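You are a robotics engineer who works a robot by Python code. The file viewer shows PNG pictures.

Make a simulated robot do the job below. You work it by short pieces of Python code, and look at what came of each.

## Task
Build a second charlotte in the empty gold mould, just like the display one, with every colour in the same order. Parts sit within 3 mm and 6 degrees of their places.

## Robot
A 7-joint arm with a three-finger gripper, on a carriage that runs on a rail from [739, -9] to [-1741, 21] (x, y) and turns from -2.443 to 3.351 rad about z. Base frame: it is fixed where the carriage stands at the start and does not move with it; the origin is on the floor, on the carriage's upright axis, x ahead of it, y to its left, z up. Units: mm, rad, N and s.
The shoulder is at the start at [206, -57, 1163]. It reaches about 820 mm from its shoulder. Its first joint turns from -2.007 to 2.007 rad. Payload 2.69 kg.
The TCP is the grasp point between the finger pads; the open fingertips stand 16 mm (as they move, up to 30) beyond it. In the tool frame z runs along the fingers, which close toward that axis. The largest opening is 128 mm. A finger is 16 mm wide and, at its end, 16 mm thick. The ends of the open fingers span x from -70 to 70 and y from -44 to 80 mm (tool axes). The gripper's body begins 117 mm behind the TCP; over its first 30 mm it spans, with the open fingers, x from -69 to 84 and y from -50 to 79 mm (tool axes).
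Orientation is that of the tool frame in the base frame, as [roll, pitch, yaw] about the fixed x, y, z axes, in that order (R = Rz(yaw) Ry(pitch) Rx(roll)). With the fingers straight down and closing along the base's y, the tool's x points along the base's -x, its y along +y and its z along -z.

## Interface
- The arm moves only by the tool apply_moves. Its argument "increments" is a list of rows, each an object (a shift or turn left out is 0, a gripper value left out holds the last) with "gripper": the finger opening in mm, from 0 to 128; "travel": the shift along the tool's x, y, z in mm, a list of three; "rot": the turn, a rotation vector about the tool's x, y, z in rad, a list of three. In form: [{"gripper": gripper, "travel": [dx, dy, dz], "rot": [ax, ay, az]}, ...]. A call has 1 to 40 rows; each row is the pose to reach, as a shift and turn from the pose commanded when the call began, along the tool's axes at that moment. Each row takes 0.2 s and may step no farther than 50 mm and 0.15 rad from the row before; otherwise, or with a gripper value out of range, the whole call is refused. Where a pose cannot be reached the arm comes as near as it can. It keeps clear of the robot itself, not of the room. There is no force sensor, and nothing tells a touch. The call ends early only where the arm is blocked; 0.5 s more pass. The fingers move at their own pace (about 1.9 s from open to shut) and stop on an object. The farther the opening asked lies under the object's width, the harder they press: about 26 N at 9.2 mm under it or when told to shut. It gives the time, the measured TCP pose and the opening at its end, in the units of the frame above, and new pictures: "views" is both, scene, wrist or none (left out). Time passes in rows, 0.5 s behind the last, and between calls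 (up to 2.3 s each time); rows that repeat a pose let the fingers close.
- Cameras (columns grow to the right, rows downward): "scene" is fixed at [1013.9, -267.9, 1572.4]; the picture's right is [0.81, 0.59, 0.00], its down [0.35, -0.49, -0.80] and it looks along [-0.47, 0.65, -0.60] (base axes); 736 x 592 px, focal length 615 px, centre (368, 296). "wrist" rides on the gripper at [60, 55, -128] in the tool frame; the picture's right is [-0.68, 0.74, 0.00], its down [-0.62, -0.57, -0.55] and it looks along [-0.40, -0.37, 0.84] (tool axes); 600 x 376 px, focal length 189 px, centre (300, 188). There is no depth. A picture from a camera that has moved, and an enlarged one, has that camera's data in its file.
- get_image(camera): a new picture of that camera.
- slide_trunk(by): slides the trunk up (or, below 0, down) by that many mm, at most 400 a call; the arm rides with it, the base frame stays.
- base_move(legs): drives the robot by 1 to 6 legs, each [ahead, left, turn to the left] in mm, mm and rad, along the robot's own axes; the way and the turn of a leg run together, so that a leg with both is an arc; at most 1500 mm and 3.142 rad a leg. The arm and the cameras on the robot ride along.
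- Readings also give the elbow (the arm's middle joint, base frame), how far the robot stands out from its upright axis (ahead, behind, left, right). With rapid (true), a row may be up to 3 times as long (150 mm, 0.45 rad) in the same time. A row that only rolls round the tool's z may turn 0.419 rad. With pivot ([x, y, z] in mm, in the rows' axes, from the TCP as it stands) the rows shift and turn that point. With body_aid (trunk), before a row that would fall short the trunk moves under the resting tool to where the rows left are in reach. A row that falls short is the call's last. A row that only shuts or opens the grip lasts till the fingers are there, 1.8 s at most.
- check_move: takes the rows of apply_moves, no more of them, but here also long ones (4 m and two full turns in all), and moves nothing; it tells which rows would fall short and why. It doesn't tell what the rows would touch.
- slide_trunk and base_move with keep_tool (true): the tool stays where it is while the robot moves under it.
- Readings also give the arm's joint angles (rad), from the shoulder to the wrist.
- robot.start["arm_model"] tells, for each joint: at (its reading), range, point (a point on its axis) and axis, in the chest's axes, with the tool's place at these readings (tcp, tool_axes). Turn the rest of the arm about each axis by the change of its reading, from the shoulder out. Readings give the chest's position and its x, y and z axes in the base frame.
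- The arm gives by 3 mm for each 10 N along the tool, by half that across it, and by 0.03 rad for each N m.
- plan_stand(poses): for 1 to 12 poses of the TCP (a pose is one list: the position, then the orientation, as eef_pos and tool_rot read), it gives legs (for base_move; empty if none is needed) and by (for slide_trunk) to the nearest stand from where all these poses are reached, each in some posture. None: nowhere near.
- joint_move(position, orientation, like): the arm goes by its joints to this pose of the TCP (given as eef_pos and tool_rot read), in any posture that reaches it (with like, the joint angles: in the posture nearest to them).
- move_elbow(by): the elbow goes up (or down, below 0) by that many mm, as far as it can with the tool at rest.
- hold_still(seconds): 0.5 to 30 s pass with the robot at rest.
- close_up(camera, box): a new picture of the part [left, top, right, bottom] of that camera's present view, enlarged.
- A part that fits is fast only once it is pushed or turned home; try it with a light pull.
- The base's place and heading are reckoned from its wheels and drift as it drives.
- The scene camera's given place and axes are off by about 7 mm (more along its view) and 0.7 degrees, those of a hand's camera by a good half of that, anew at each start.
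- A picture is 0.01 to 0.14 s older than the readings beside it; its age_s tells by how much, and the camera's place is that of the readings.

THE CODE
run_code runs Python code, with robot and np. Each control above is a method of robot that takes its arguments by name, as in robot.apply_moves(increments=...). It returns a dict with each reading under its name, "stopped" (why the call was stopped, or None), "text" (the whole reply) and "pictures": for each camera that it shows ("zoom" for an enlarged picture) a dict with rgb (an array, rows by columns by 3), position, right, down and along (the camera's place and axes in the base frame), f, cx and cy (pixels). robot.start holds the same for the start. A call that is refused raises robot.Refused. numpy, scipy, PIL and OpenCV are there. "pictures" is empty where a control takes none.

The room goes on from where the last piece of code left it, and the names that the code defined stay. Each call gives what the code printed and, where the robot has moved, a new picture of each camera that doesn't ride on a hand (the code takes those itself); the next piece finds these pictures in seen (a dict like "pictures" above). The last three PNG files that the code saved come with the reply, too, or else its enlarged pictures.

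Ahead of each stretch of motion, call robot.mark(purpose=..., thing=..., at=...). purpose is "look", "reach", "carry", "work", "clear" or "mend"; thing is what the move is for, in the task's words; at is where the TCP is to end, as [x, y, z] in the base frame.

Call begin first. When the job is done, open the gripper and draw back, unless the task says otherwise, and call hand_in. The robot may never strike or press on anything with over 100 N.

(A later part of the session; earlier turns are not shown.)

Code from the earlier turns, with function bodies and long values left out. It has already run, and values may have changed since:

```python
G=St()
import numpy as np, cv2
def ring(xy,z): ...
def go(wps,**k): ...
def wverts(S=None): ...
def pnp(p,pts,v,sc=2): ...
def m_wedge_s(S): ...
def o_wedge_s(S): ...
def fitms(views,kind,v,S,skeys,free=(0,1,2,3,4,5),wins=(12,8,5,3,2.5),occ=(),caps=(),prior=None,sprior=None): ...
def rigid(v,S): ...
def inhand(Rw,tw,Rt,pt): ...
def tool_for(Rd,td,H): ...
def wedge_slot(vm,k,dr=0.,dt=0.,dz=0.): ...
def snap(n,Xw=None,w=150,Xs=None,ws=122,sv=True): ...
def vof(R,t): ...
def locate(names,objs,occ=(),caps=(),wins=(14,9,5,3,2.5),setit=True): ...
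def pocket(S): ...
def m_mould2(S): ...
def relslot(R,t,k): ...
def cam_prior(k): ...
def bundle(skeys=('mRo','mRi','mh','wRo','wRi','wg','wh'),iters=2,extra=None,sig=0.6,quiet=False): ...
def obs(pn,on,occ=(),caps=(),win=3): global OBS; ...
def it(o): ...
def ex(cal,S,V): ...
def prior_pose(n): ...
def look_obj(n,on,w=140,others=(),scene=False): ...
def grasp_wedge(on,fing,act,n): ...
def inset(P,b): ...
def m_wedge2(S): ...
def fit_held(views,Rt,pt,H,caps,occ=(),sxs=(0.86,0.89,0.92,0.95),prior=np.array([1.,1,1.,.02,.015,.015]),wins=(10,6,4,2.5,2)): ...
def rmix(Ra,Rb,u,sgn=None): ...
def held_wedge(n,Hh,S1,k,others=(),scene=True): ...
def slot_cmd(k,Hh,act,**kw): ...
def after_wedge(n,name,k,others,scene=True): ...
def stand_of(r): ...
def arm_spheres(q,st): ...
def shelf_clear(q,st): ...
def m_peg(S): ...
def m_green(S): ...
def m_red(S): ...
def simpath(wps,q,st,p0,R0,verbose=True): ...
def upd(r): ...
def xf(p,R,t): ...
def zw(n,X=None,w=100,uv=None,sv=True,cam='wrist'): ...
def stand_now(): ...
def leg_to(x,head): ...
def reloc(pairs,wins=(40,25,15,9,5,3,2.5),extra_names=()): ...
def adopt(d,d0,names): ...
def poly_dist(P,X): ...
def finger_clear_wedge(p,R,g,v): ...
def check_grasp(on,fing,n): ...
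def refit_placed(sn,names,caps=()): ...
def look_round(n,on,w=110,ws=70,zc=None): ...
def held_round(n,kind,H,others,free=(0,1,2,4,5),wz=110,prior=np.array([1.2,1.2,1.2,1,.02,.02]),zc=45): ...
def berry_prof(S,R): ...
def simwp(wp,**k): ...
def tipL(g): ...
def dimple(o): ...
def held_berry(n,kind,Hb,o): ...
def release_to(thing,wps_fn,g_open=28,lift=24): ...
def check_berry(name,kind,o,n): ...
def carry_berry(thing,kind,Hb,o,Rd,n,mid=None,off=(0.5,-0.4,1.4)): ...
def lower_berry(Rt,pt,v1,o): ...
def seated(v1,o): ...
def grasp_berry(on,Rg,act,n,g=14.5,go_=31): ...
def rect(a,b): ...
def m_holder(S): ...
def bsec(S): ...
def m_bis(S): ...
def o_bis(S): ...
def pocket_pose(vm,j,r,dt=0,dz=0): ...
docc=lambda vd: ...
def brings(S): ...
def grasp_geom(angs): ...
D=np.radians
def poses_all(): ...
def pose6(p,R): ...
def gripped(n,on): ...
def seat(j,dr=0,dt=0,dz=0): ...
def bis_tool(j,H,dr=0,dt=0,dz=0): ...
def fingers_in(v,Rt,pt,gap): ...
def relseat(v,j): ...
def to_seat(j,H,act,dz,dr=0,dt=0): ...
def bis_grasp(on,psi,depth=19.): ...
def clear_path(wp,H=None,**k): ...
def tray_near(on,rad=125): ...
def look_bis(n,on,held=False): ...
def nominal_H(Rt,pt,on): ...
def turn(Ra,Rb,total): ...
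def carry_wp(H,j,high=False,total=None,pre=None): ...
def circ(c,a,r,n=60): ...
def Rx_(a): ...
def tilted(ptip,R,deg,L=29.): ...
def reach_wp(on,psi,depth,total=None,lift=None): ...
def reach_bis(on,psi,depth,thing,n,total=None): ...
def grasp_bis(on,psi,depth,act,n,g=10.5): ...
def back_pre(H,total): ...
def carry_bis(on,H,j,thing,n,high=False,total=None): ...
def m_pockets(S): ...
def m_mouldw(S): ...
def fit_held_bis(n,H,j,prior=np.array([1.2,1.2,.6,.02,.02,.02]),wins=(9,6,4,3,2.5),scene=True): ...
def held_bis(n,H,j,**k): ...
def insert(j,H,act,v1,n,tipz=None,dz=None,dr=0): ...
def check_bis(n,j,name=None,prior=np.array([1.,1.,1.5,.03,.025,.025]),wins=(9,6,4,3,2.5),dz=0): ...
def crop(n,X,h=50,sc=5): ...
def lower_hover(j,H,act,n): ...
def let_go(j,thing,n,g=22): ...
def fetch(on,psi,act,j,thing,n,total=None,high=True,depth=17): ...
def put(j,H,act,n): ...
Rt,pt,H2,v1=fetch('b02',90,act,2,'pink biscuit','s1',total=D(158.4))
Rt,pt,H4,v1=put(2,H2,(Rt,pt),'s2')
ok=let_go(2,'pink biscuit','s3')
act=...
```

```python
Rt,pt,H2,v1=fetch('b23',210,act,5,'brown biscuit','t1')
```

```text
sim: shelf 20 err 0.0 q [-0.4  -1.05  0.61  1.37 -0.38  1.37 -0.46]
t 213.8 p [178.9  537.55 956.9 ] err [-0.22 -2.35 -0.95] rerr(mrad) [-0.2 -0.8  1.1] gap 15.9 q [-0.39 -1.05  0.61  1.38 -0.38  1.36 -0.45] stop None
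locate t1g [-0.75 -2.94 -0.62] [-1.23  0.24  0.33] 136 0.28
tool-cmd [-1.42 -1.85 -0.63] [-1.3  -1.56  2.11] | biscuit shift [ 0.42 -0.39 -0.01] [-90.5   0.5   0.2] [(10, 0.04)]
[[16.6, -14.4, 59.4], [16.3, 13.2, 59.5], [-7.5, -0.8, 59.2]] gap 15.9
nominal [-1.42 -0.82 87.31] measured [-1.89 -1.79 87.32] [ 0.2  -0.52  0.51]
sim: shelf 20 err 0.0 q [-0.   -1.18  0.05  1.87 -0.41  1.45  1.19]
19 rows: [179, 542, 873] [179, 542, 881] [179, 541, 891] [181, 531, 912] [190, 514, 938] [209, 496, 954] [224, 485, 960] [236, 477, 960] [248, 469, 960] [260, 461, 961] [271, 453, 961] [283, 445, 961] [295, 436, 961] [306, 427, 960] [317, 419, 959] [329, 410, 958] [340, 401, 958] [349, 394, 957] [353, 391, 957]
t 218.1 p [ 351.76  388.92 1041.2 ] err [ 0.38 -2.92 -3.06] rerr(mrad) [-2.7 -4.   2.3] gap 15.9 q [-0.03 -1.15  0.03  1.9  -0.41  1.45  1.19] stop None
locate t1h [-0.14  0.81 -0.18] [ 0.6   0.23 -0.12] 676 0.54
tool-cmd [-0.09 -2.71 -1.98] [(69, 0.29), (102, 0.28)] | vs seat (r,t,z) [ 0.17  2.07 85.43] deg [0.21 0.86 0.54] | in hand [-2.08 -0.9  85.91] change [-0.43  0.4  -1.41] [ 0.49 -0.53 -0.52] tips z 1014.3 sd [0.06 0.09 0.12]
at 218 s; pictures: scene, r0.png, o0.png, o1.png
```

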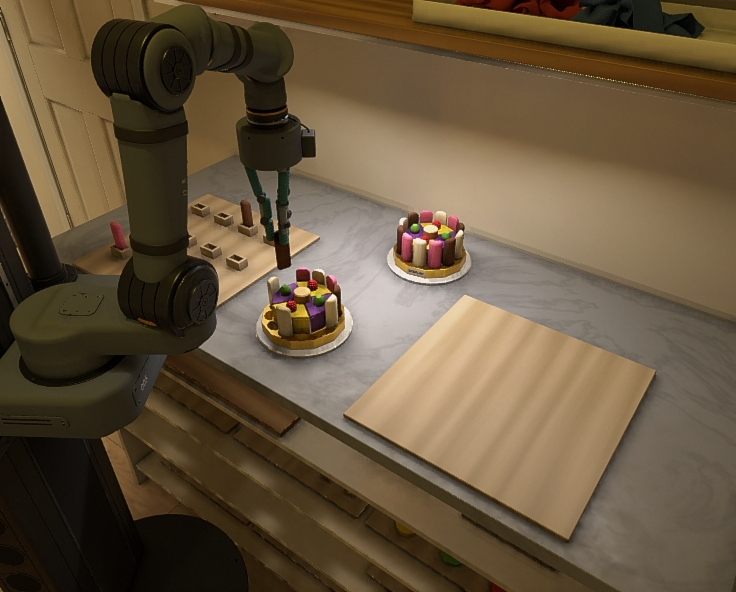

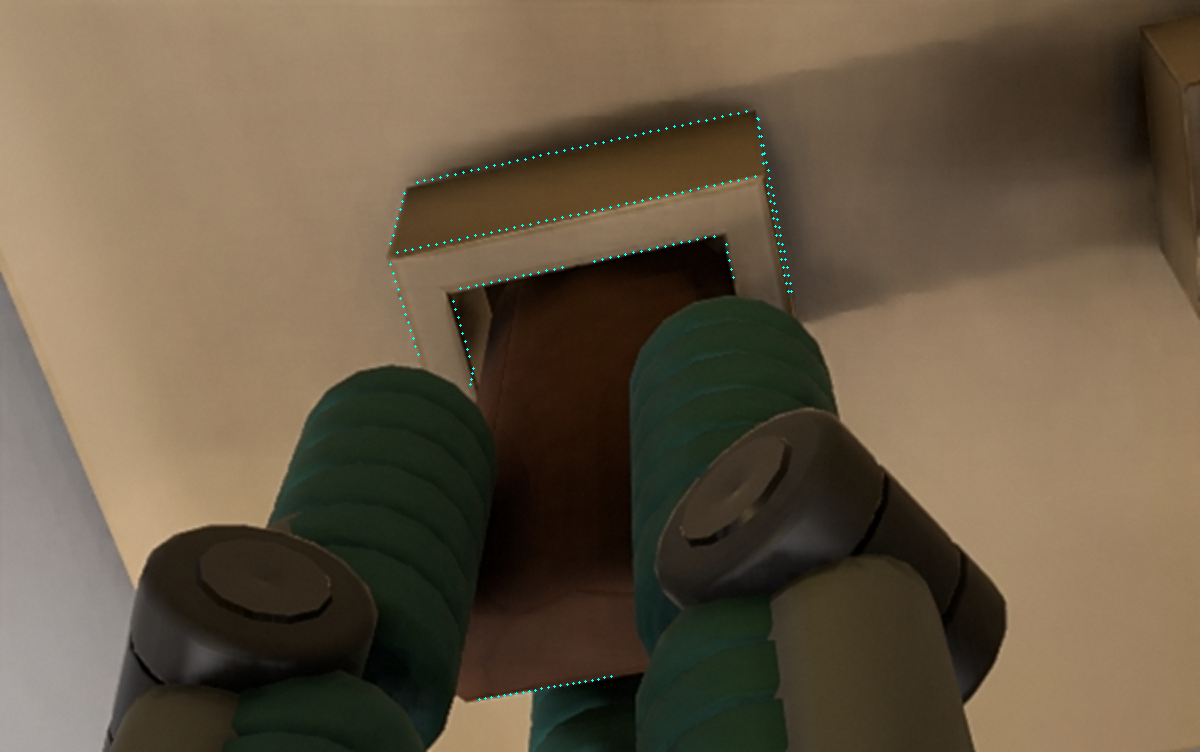

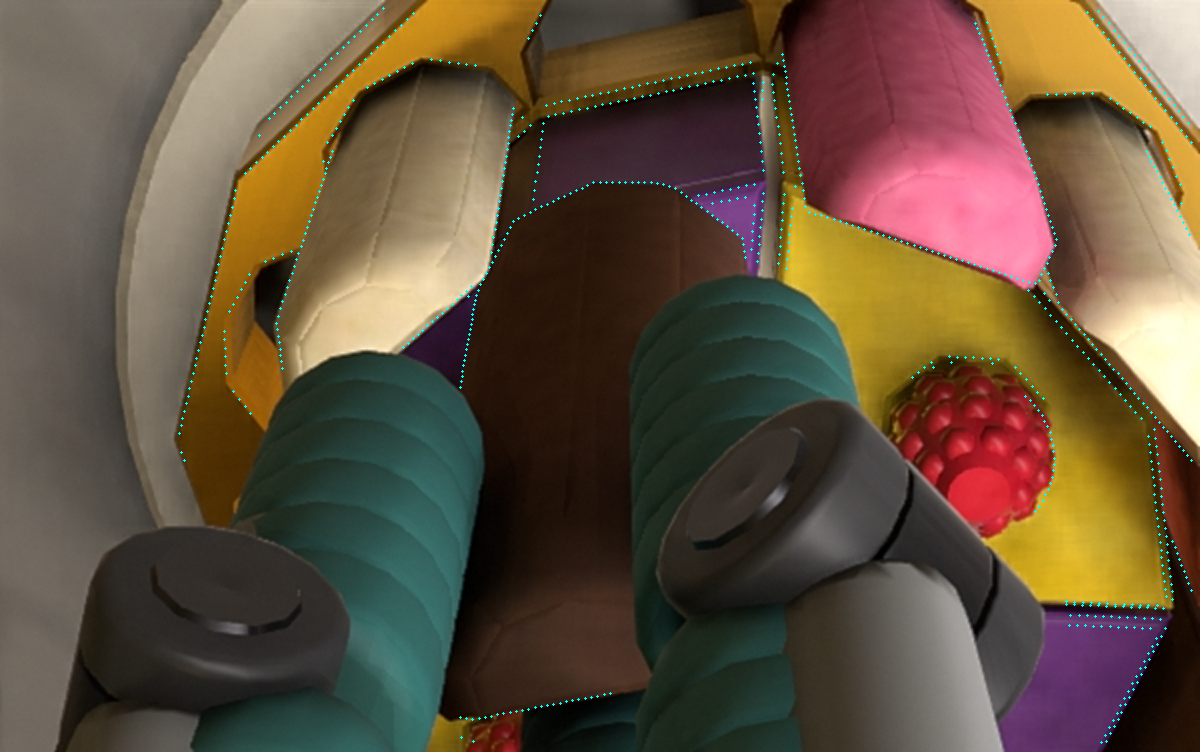

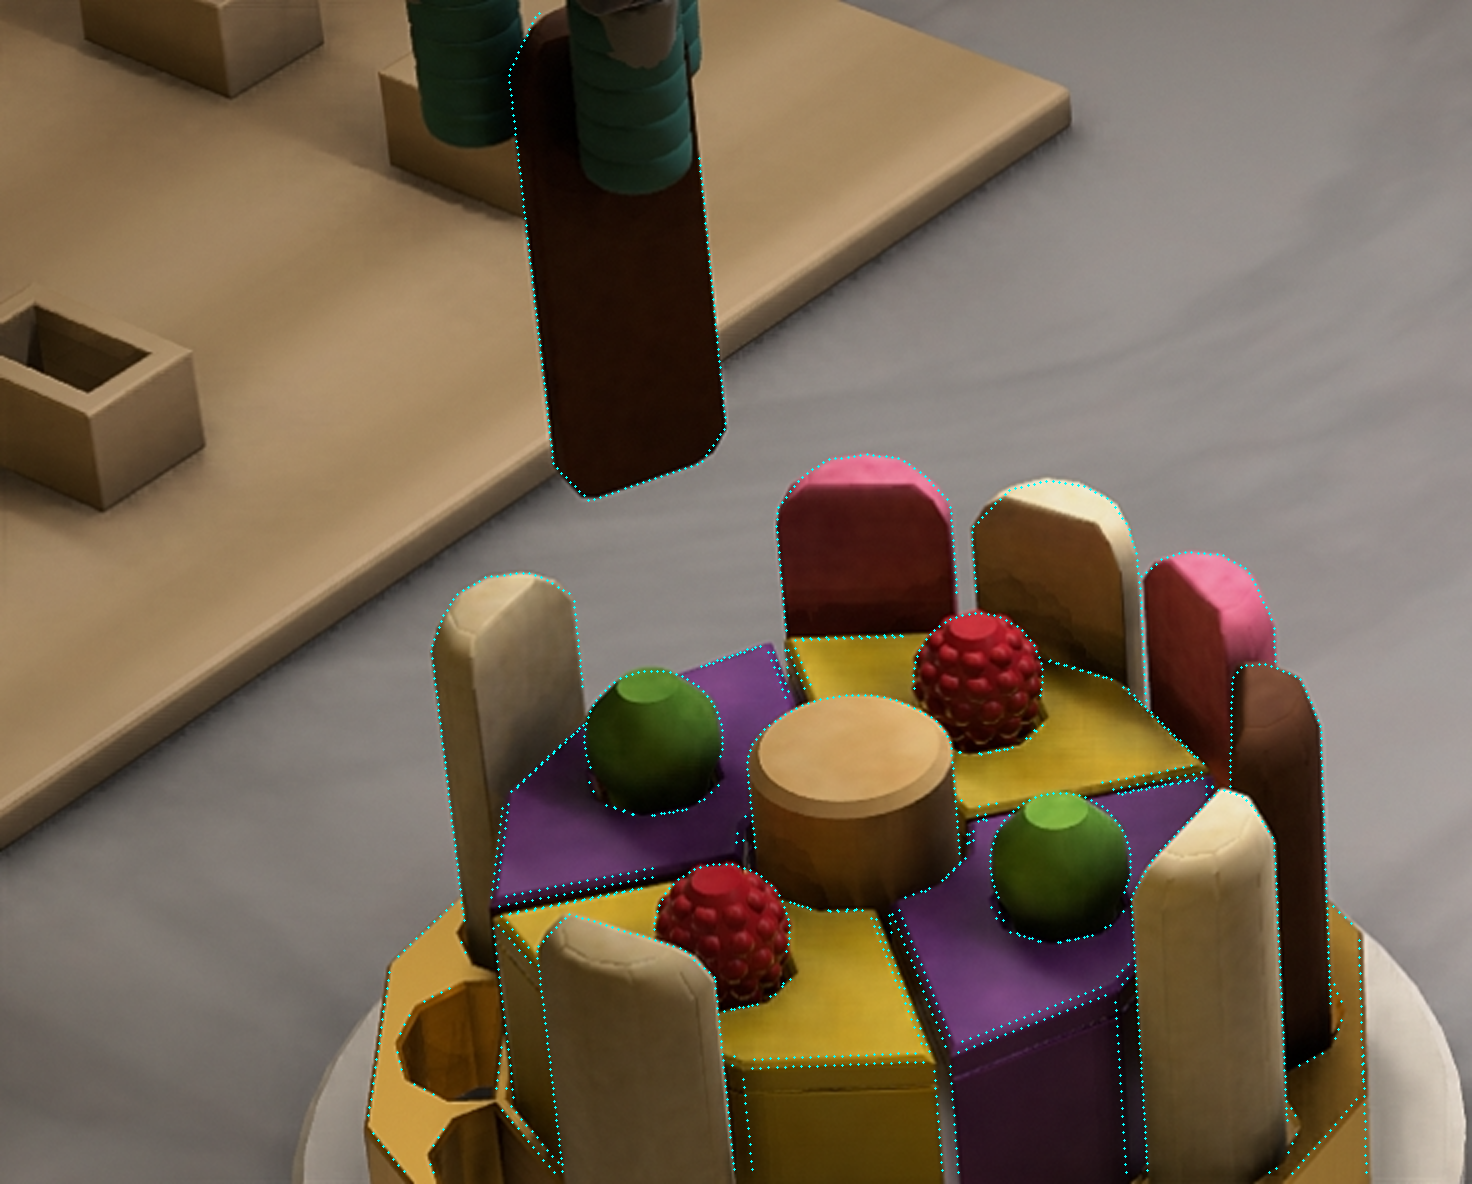

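```python
def brings(S):
    P=bsec(S);H=S['bH'];c=np.array([S['tcx'],0])
    return [ring((P-c)*S['bs']+c,0.9),ring(P,S['ba']),ring(P,H-S['ta']),ring((P-c)*[S['tsx'],S['ts']]+c,H)]
Rt,pt,H2,v1=fit_held_bis('t1h',(H2[0],H2[1]+[0,0,1]),5)
Rt,pt,H4,v1=put(5,H2,(Rt,pt),'t2')
```

```text
locate t1h [-0.16  0.8  -0.18] [ 0.62  0.19 -0.13] 681 0.54
tool-cmd [-0.09 -2.72 -1.98] [(68, 0.36), (102, 0.18)] | vs seat (r,t,z) [ 0.11  2.11 84.72] deg [0.09 0.59 0.75] | in hand [-2.13 -0.97 86.62] change [-0.04 -0.07 -0.29] [-0.24  0.17 -0.21] tips z 1014.3 sd [0.06 0.1  0.1 ]
t 219.5 p [353.56 393.22 984.2 ] err [ 0.88 -0.26 -1.36] rerr(mrad) [ 4.9 -3.1  1.3] gap 15.9 q [ 0.   -1.18  0.11  2.06 -0.29  1.13  1.3 ] stop None
locate t2a [ 0.26  1.18 -1.38] [-0.46 -0.47  0.39] 457 0.62
tool-cmd [ 1.04 -0.84 -2.92] [(61, 0.33), (42, 0.16)] | vs seat (r,t,z) [ 0.21 -2.45 25.2 ] deg [-0.48 -0.09  0.35] | in hand [-2.01 -0.89 86.48] change [ 0.11  0.08 -0.14] [-0.29 -0.09 -0.14] tips z 954.7 sd [0.09 0.11 0.22]
t 221.0 p [353.16 391.22 958.2 ] err [ 1.05 -0.63 -2.35] rerr(mrad) [ 0.5 -2.4 -0.4] gap 15.9 q [ 0.1  -1.29  0.2   2.06 -0.26  1.03  1.35] stop None
locate t2b [-0.09 -0.33 -1.59] [-0.58 -0.36  0.4 ] 413 0.51
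tool-cmd [ 0.64 -0.28 -2.9 ] [(16, 0.33), (12, 0.16)] | vs seat (r,t,z) [ 0.33 -0.73  0.22] deg [-0.21  0.26 -0.59] | in hand [-2.3  -0.6  86.48] change [-0.28  0.29  0.  ] [-0.12 -0.26  0.35] tips z 929.7 sd [0.48 0.5  0.3 ]
at 221 s; pictures: scene, r0.png, o0.png, o1.png
```

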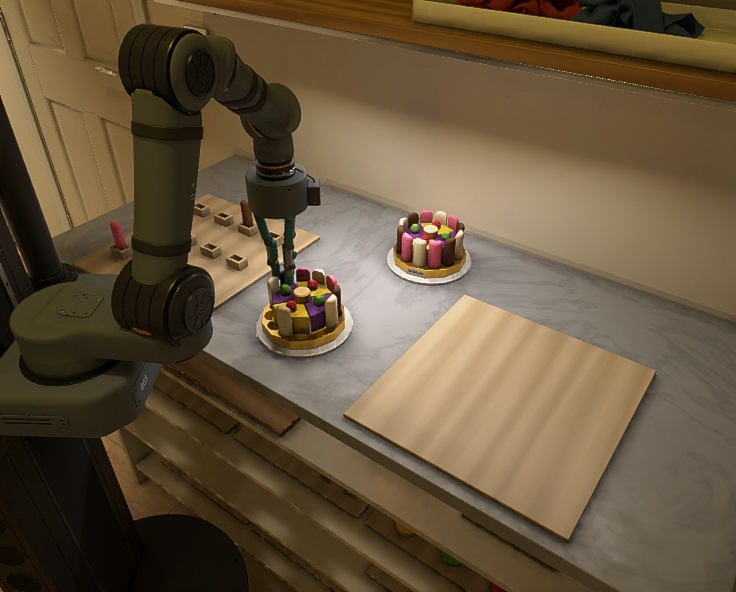

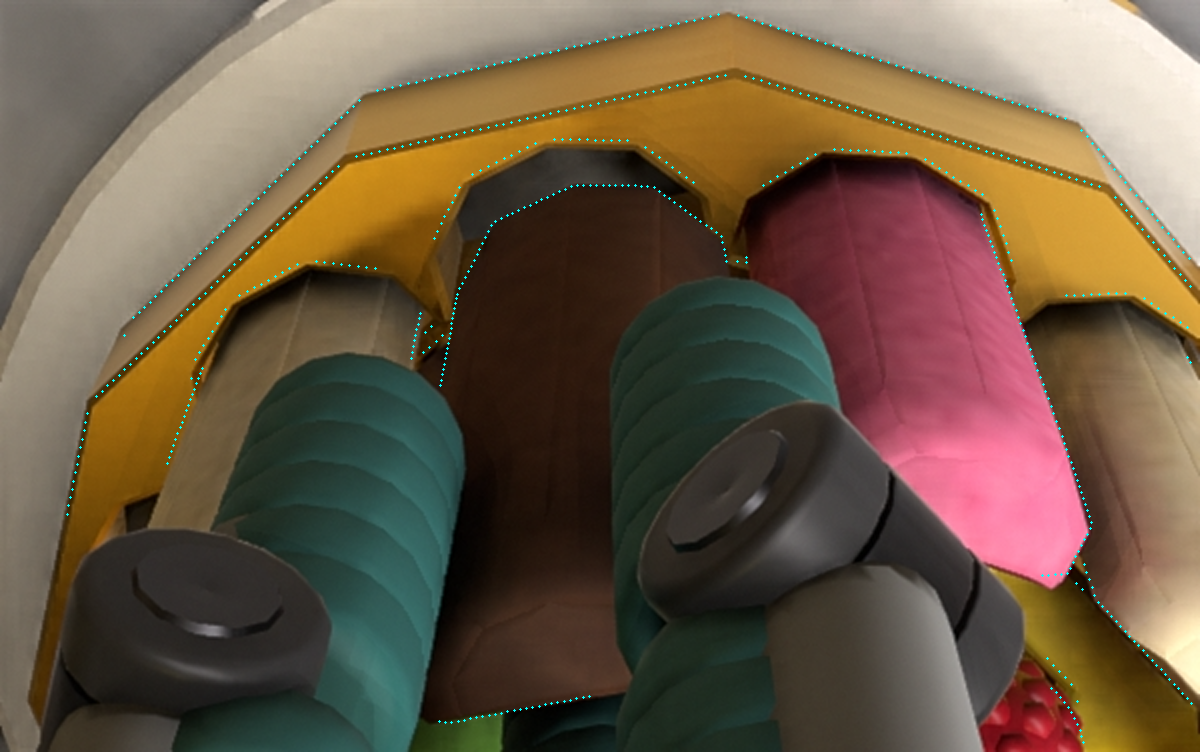

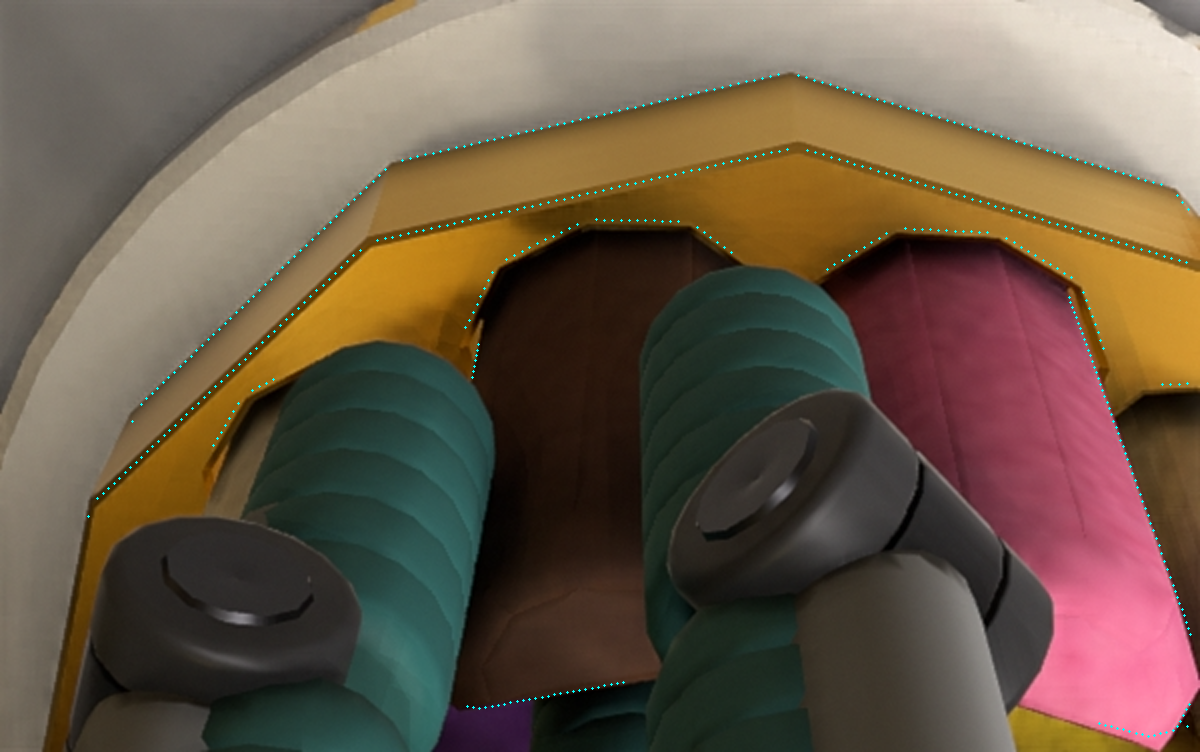

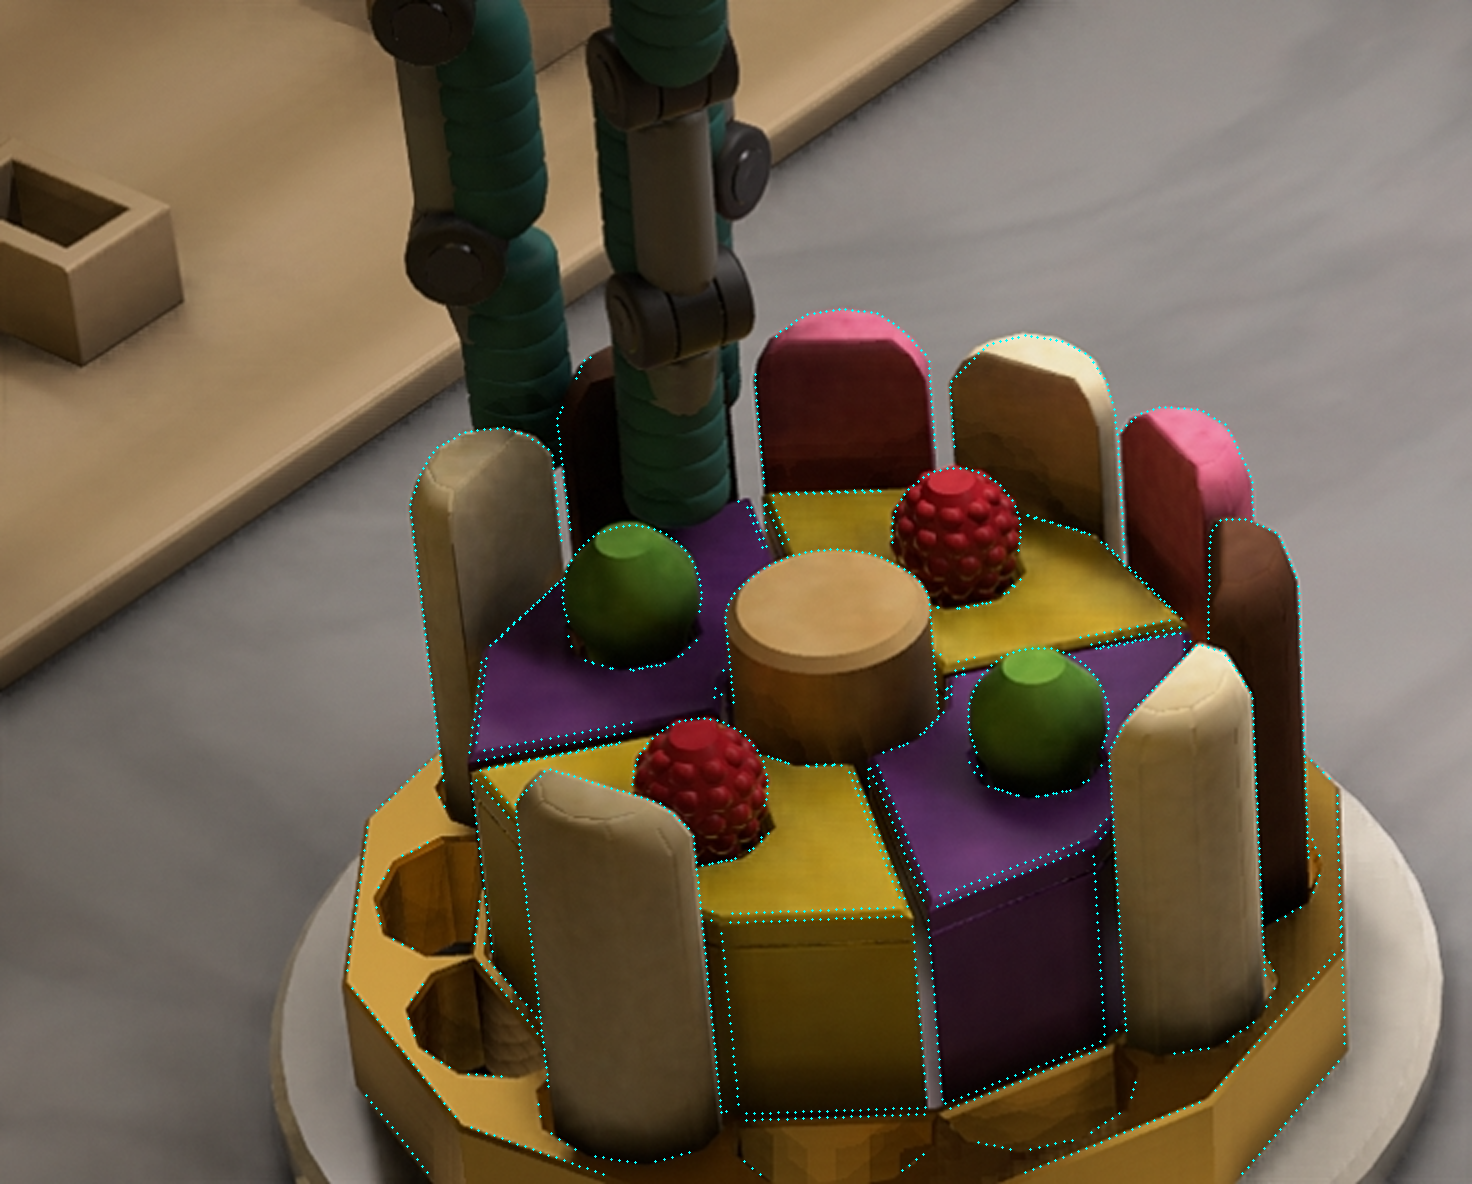

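```python
def lower_hover(j,H,act,n):
    Ra_=rmix(G.cR,act[0],.5);pa_=G.cp+(act[1]-G.cp)*[.5,.5,1]
    pa,Ra=to_seat(j,H,(Ra_,pa_),60,1.2);pc,Rc=to_seat(j,H,(Ra_,pa_),26.5,0.4)
    go([(pa,Ra,None,18),(pc,Rc,None,20)])
    return held_bis(n,H,j,prior=np.array([.4,.4,.3,.01,.006,.006]),wins=(6,4,3,2.5))
ok=let_go(5,'brown biscuit','t3')
if ok: act=reach_bis('b01',90,17,'brown biscuit','u0')
```

```text
t 221.6 p [352.46 392.02 957.6 ] err [ 0.35  0.17 -2.95] rerr(mrad) [ 2.8 -3.1  0.6] gap 22.3 q [ 0.1  -1.29  0.2   2.06 -0.26  1.02  1.36] stop None
locate t3 [ 0.51  0.36 -0.79] [-0.38 -0.77 -0.38] 384 0.46
[(66, 0.26), (19, 0.25)] | vs seat (r,t,z) [-0.03 -0.52  0.19] deg [ 0.16  0.34 -0.46] tips z 928.8 sd [0.59 0.6  0.31]
sim: shelf 126 err 0.0 q [-0.56 -1.56  0.32  1.74 -0.35  1.27  2.36]
t 224.5 p [ 26.38 315.29 981.8 ] err [ 0.16 -3.74 -4.2 ] rerr(mrad) [ 2.6 -1.   5. ] gap 28.4 q [-0.57 -1.57  0.31  1.77 -0.35  1.24  2.37] stop None
shelf now 201
locate u0 [0.26 0.39 0.12] [-0.25  0.1   0.04] 258 0.44
tool-cmd [ 1.03 -3.07 -1.99] [ 2.12 -0.29  4.85] | biscuit shift [-0.02 -0.    0.  ] [-89.8   0.    0. ] [(64, 0.2)]
at 224 s; pictures: scene, o1.png, r0.png, o0.png
```

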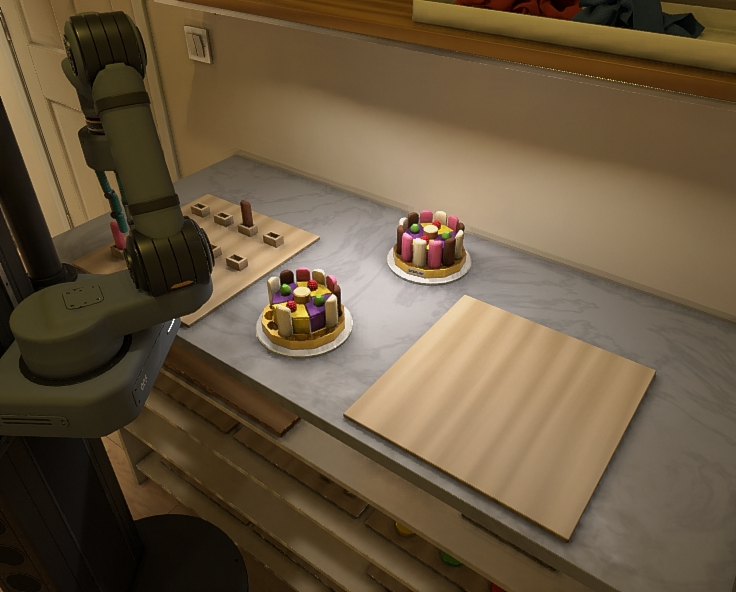

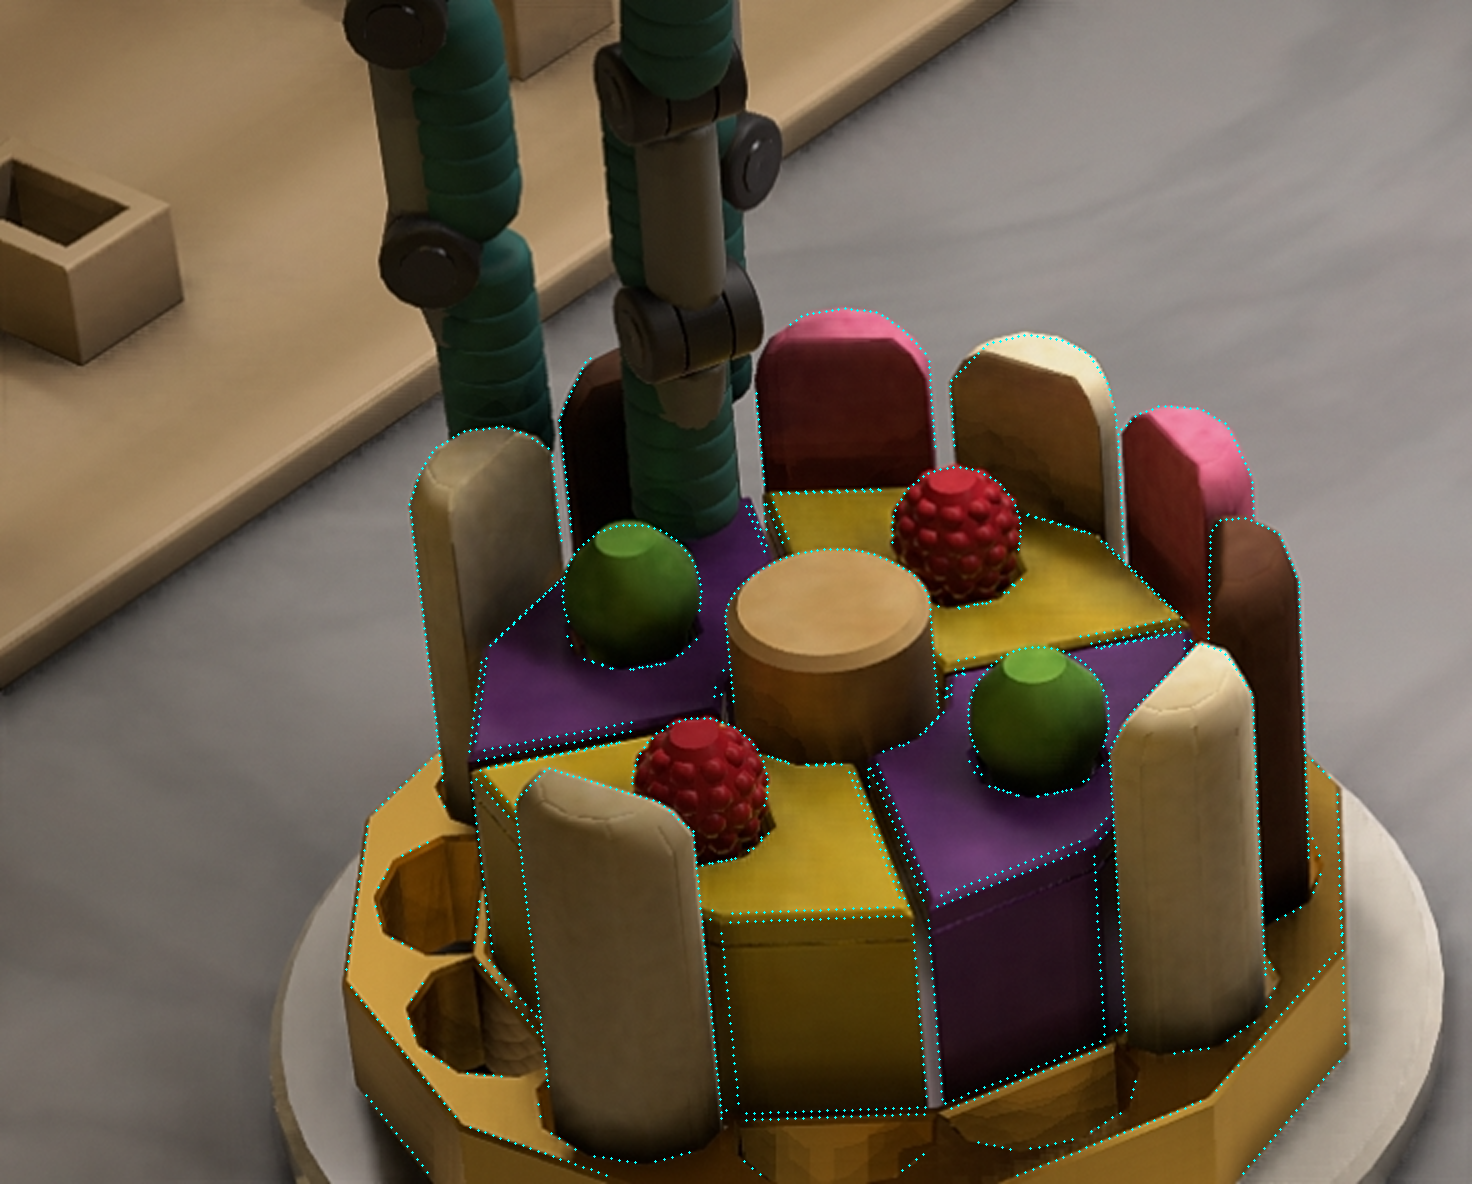

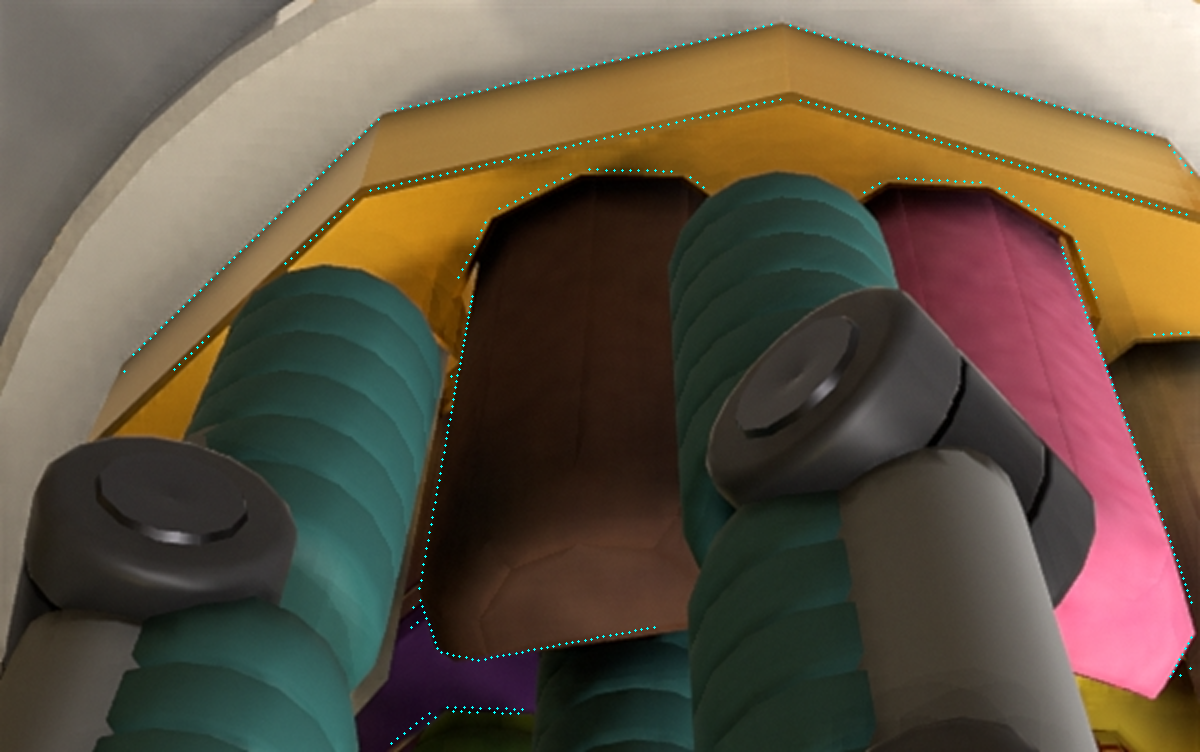

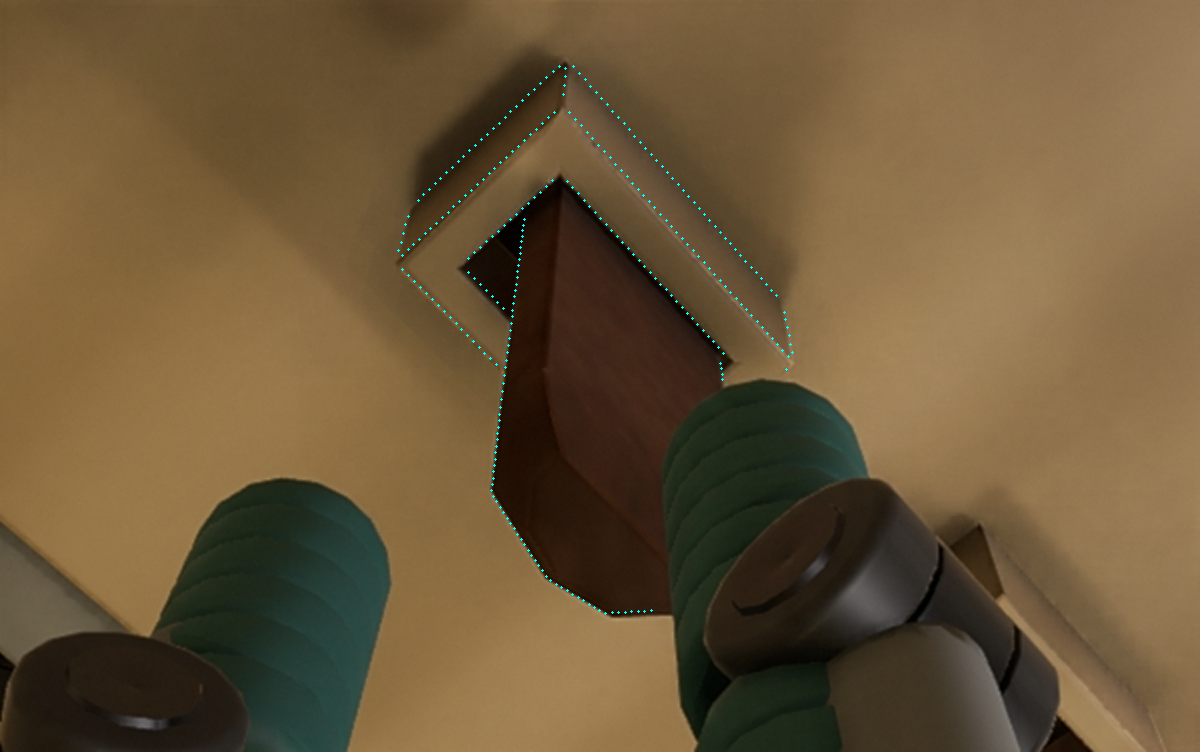

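```python
def soft(act,g=.6): return rmix(G.cR,act[0],g),G.cp+(act[1]-G.cp)*[g,g,1]
Rt,pt,H2,v1=fetch('b01',90,soft(act),11,'brown biscuit','u1')
```

```text
sim: shelf 196 err 0.0 q [-0.55 -1.57  0.37  1.79 -0.31  1.15  2.39]
t 226.3 p [ 26.78 319.59 958.7 ] err [ 1.2  -1.28 -1.37] rerr(mrad) [3.9 0.8 4.1] gap 16.4 q [-0.55 -1.58  0.37  1.8  -0.31  1.14  2.39] stop None
locate u1g [ 0.39  0.92 -0.9 ] [0.14 0.04 0.31] 246 0.35
tool-cmd [ 0.7  -1.06 -0.99] [3.39 1.38 4.57] | biscuit shift [-0.32  0.03 -0.01] [-90.2  -0.8   0.3] [(44, 0.13)]
[[-8.0, -0.1, 61.4], [16.4, -13.9, 61.0], [16.2, 14.2, 61.1]] gap 16.4
nominal [ 0.    1.64 89.18] measured [ 0.26  0.7  89.19] [0.94 0.21 0.52]
sim: shelf 170 err 0.0 q [ 0.3  -1.11  0.02  1.89 -0.41  1.45 -0.23]
16 rows: [25, 322, 875] [25, 322, 887] [28, 322, 904] [37, 323, 933] [65, 324, 957] [106, 326, 959] [148, 328, 960] [191, 330, 960] [233, 332, 961] [275, 334, 961] [313, 336, 960] [350, 338, 959] [388, 340, 959] [426, 342, 958] [460, 343, 957] [471, 344, 957]
t 230.0 p [ 472.67  342.16 1046.2 ] err [-0.55 -1.1   0.09] rerr(mrad) [ 5.2 -3.7  4. ] gap 16.4 q [ 0.29 -1.1   0.01  1.91 -0.41  1.44 -0.23] stop None
locate u1h [-1.43 -0.28 -1.53] [-0.46  0.99  1.05] 1126 0.59
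tool-cmd [-0.57 -1.6  -0.87] [(97, 0.15), (102, 0.33)] | vs seat (r,t,z) [ 2.28 -1.55 85.62] deg [ 0.12 -0.81 -0.04] | in hand [ 0.4   0.68 88.69] change [ 0.27 -0.49 -0.5 ] [0.67 0.16 0.19] tips z 1017.2 sd [0.06 0.07 0.1 ]
at 230 s; pictures: scene, r0.png, o0.png, o1.png
```

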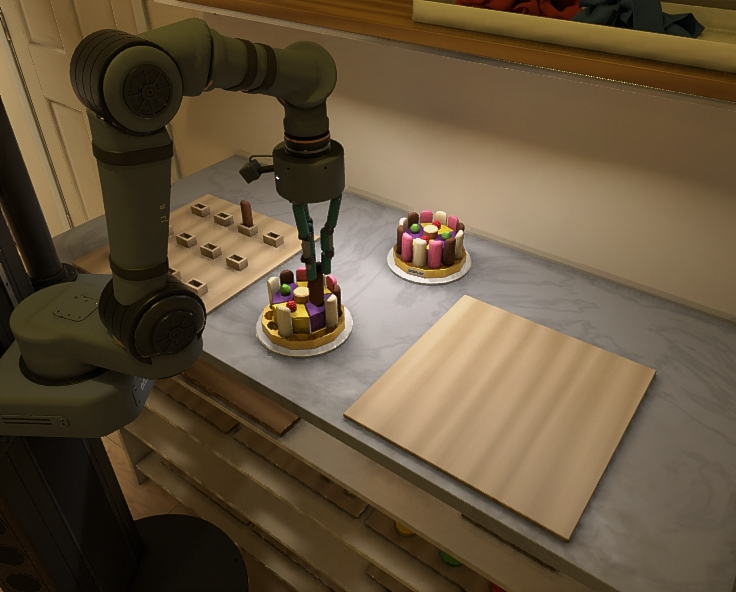

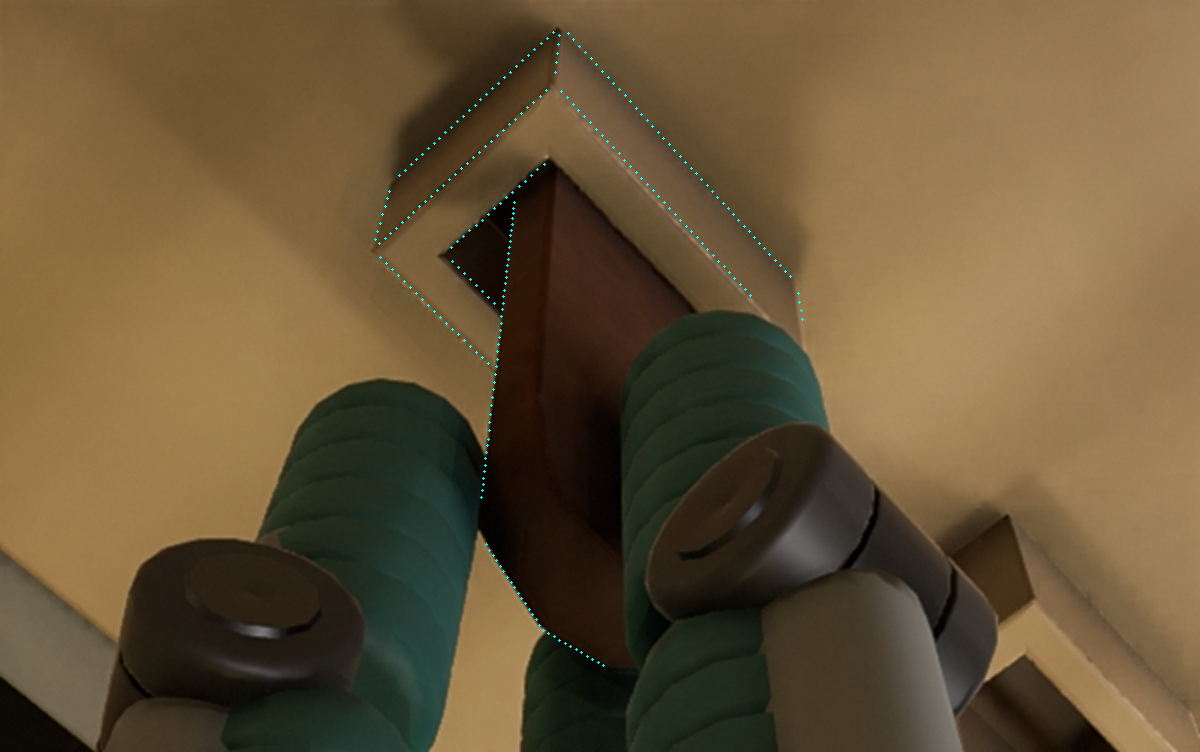

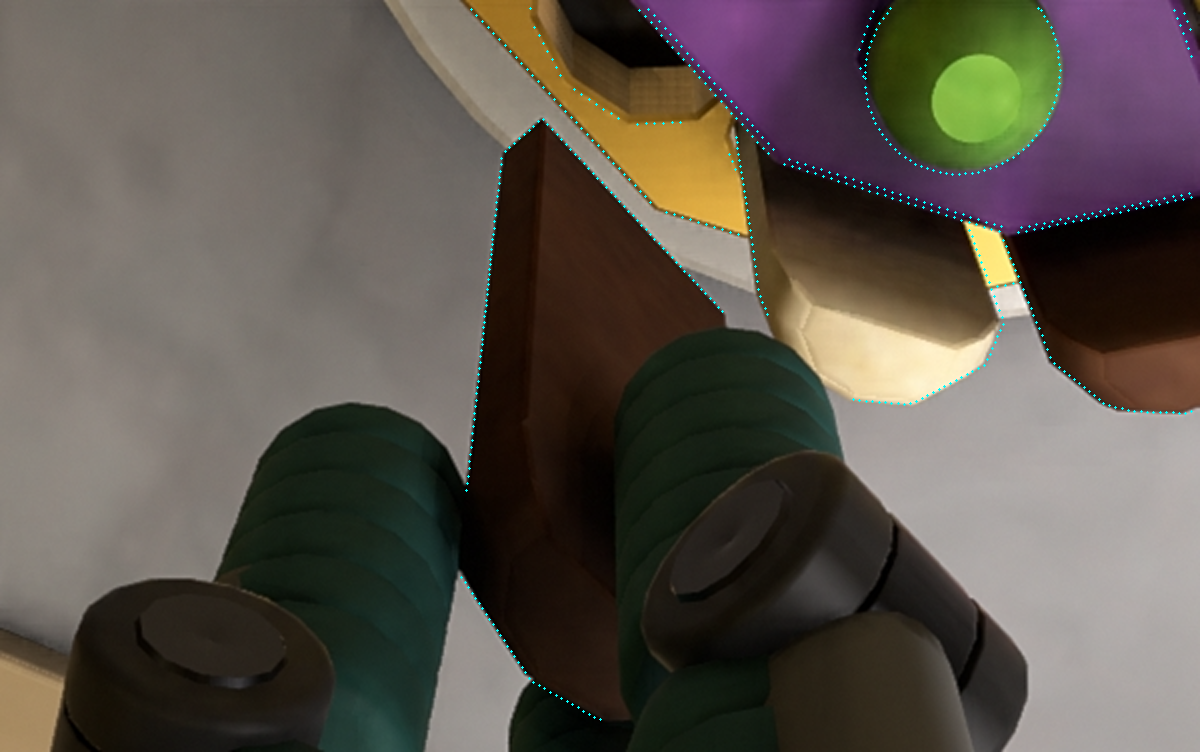

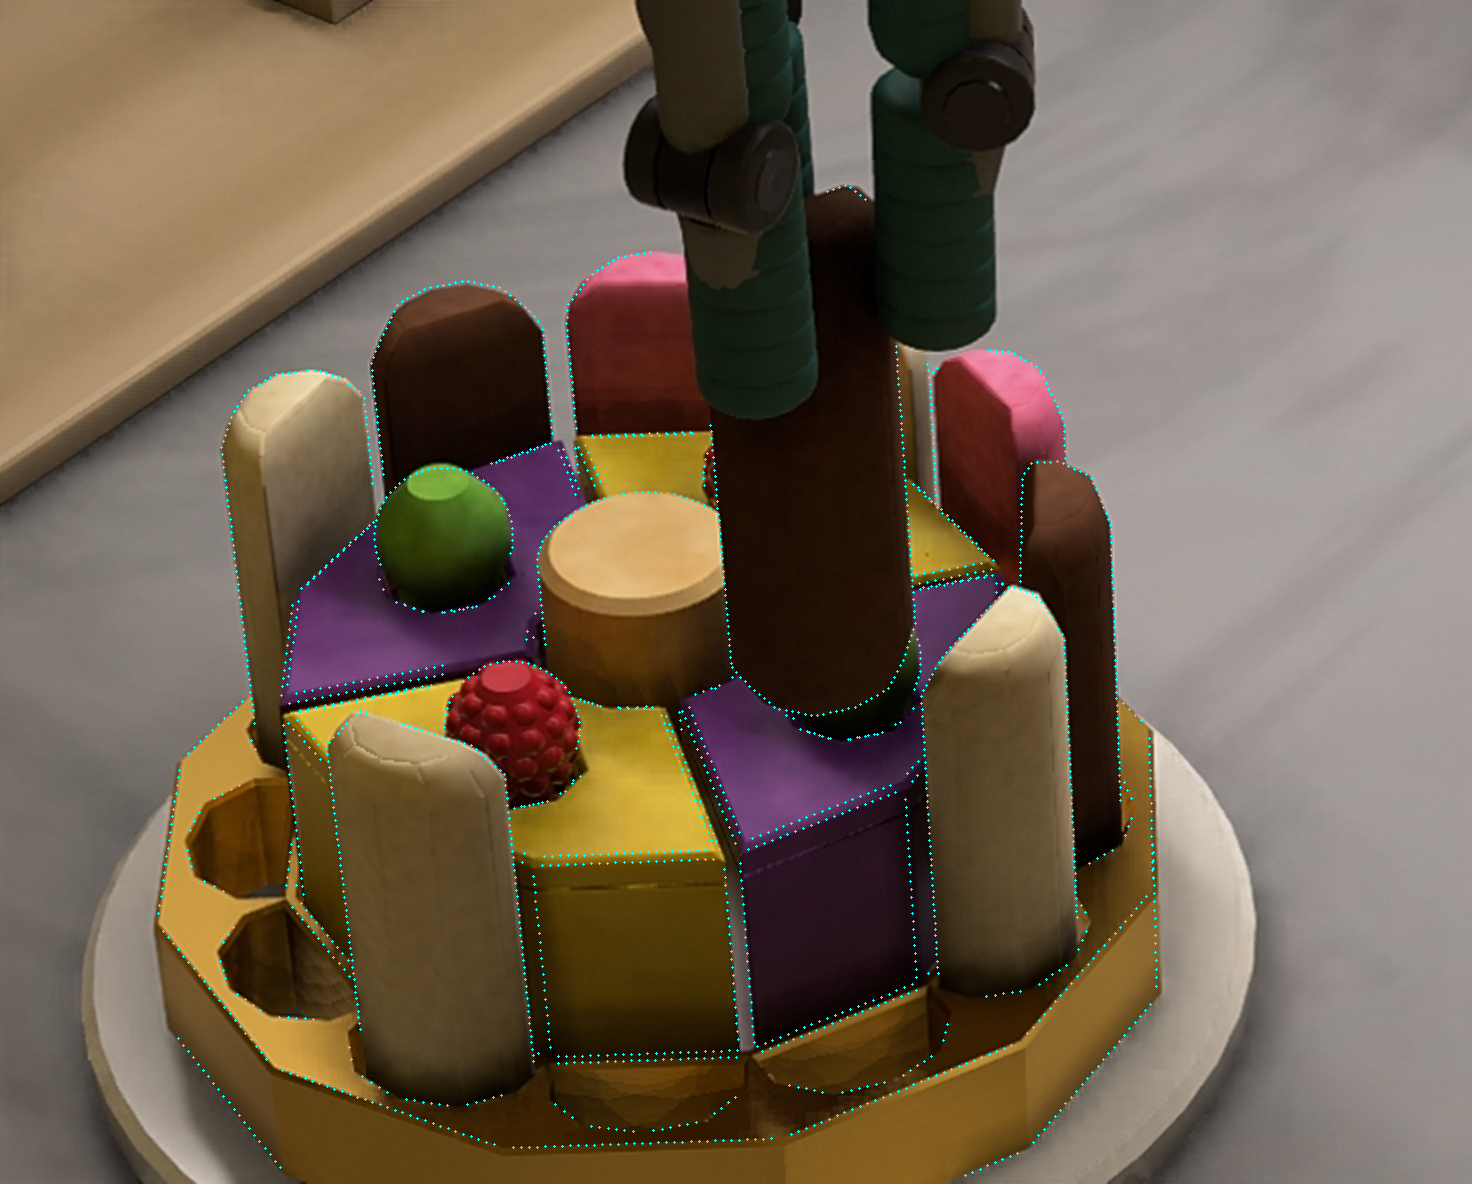

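```python
Rt,pt,H4,v1=put(11,H2,(Rt,pt),'u2')
```

```text
t 231.3 p [472.17 343.46 984.3 ] err [-0.83 -0.85 -2.66] rerr(mrad) [-1.4 -3.1  1.1] gap 16.4 q [ 0.32 -1.13  0.09  2.08 -0.28  1.13 -0.13] stop None
locate u2a [-0.62 -1.19 -1.55] [-0.55  0.93  0.44] 1310 0.57
tool-cmd [-1.25 -0.88 -3.07] [(62, 0.15), (94, 0.65)] | vs seat (r,t,z) [-0.45 -0.69 24.42] deg [-0.21  0.03 -0.59] | in hand [ 0.48  0.81 88.56] change [ 0.07  0.12 -0.12] [-0.12  0.08  0.47] tips z 955.9 sd [0.11 0.07 0.12]
t 232.8 p [473.27 345.26 960.5 ] err [-0.25  0.74 -2.24] rerr(mrad) [-5.1 -2.3 -1.2] gap 16.4 q [ 0.33 -1.14  0.14  2.13 -0.25  1.01 -0.1 ] stop None
locate u2b [-2.35 -1.11  0.34] [-0.45  1.13 -0.41] 1317 0.66
tool-cmd [-1.3  -0.71 -2.31] [(38, 0.07), (42, 0.54)] | vs seat (r,t,z) [-0.3  -0.21  1.25] deg [-0.07  0.03 -0.83] | in hand [ 0.54  0.85 88.28] change [ 0.06  0.04 -0.28] [ 0.08 -0.13  0.79] tips z 932.4 sd [0.2  0.17 0.25]
at 233 s; pictures: scene, r0.png, o0.png, o1.png
```

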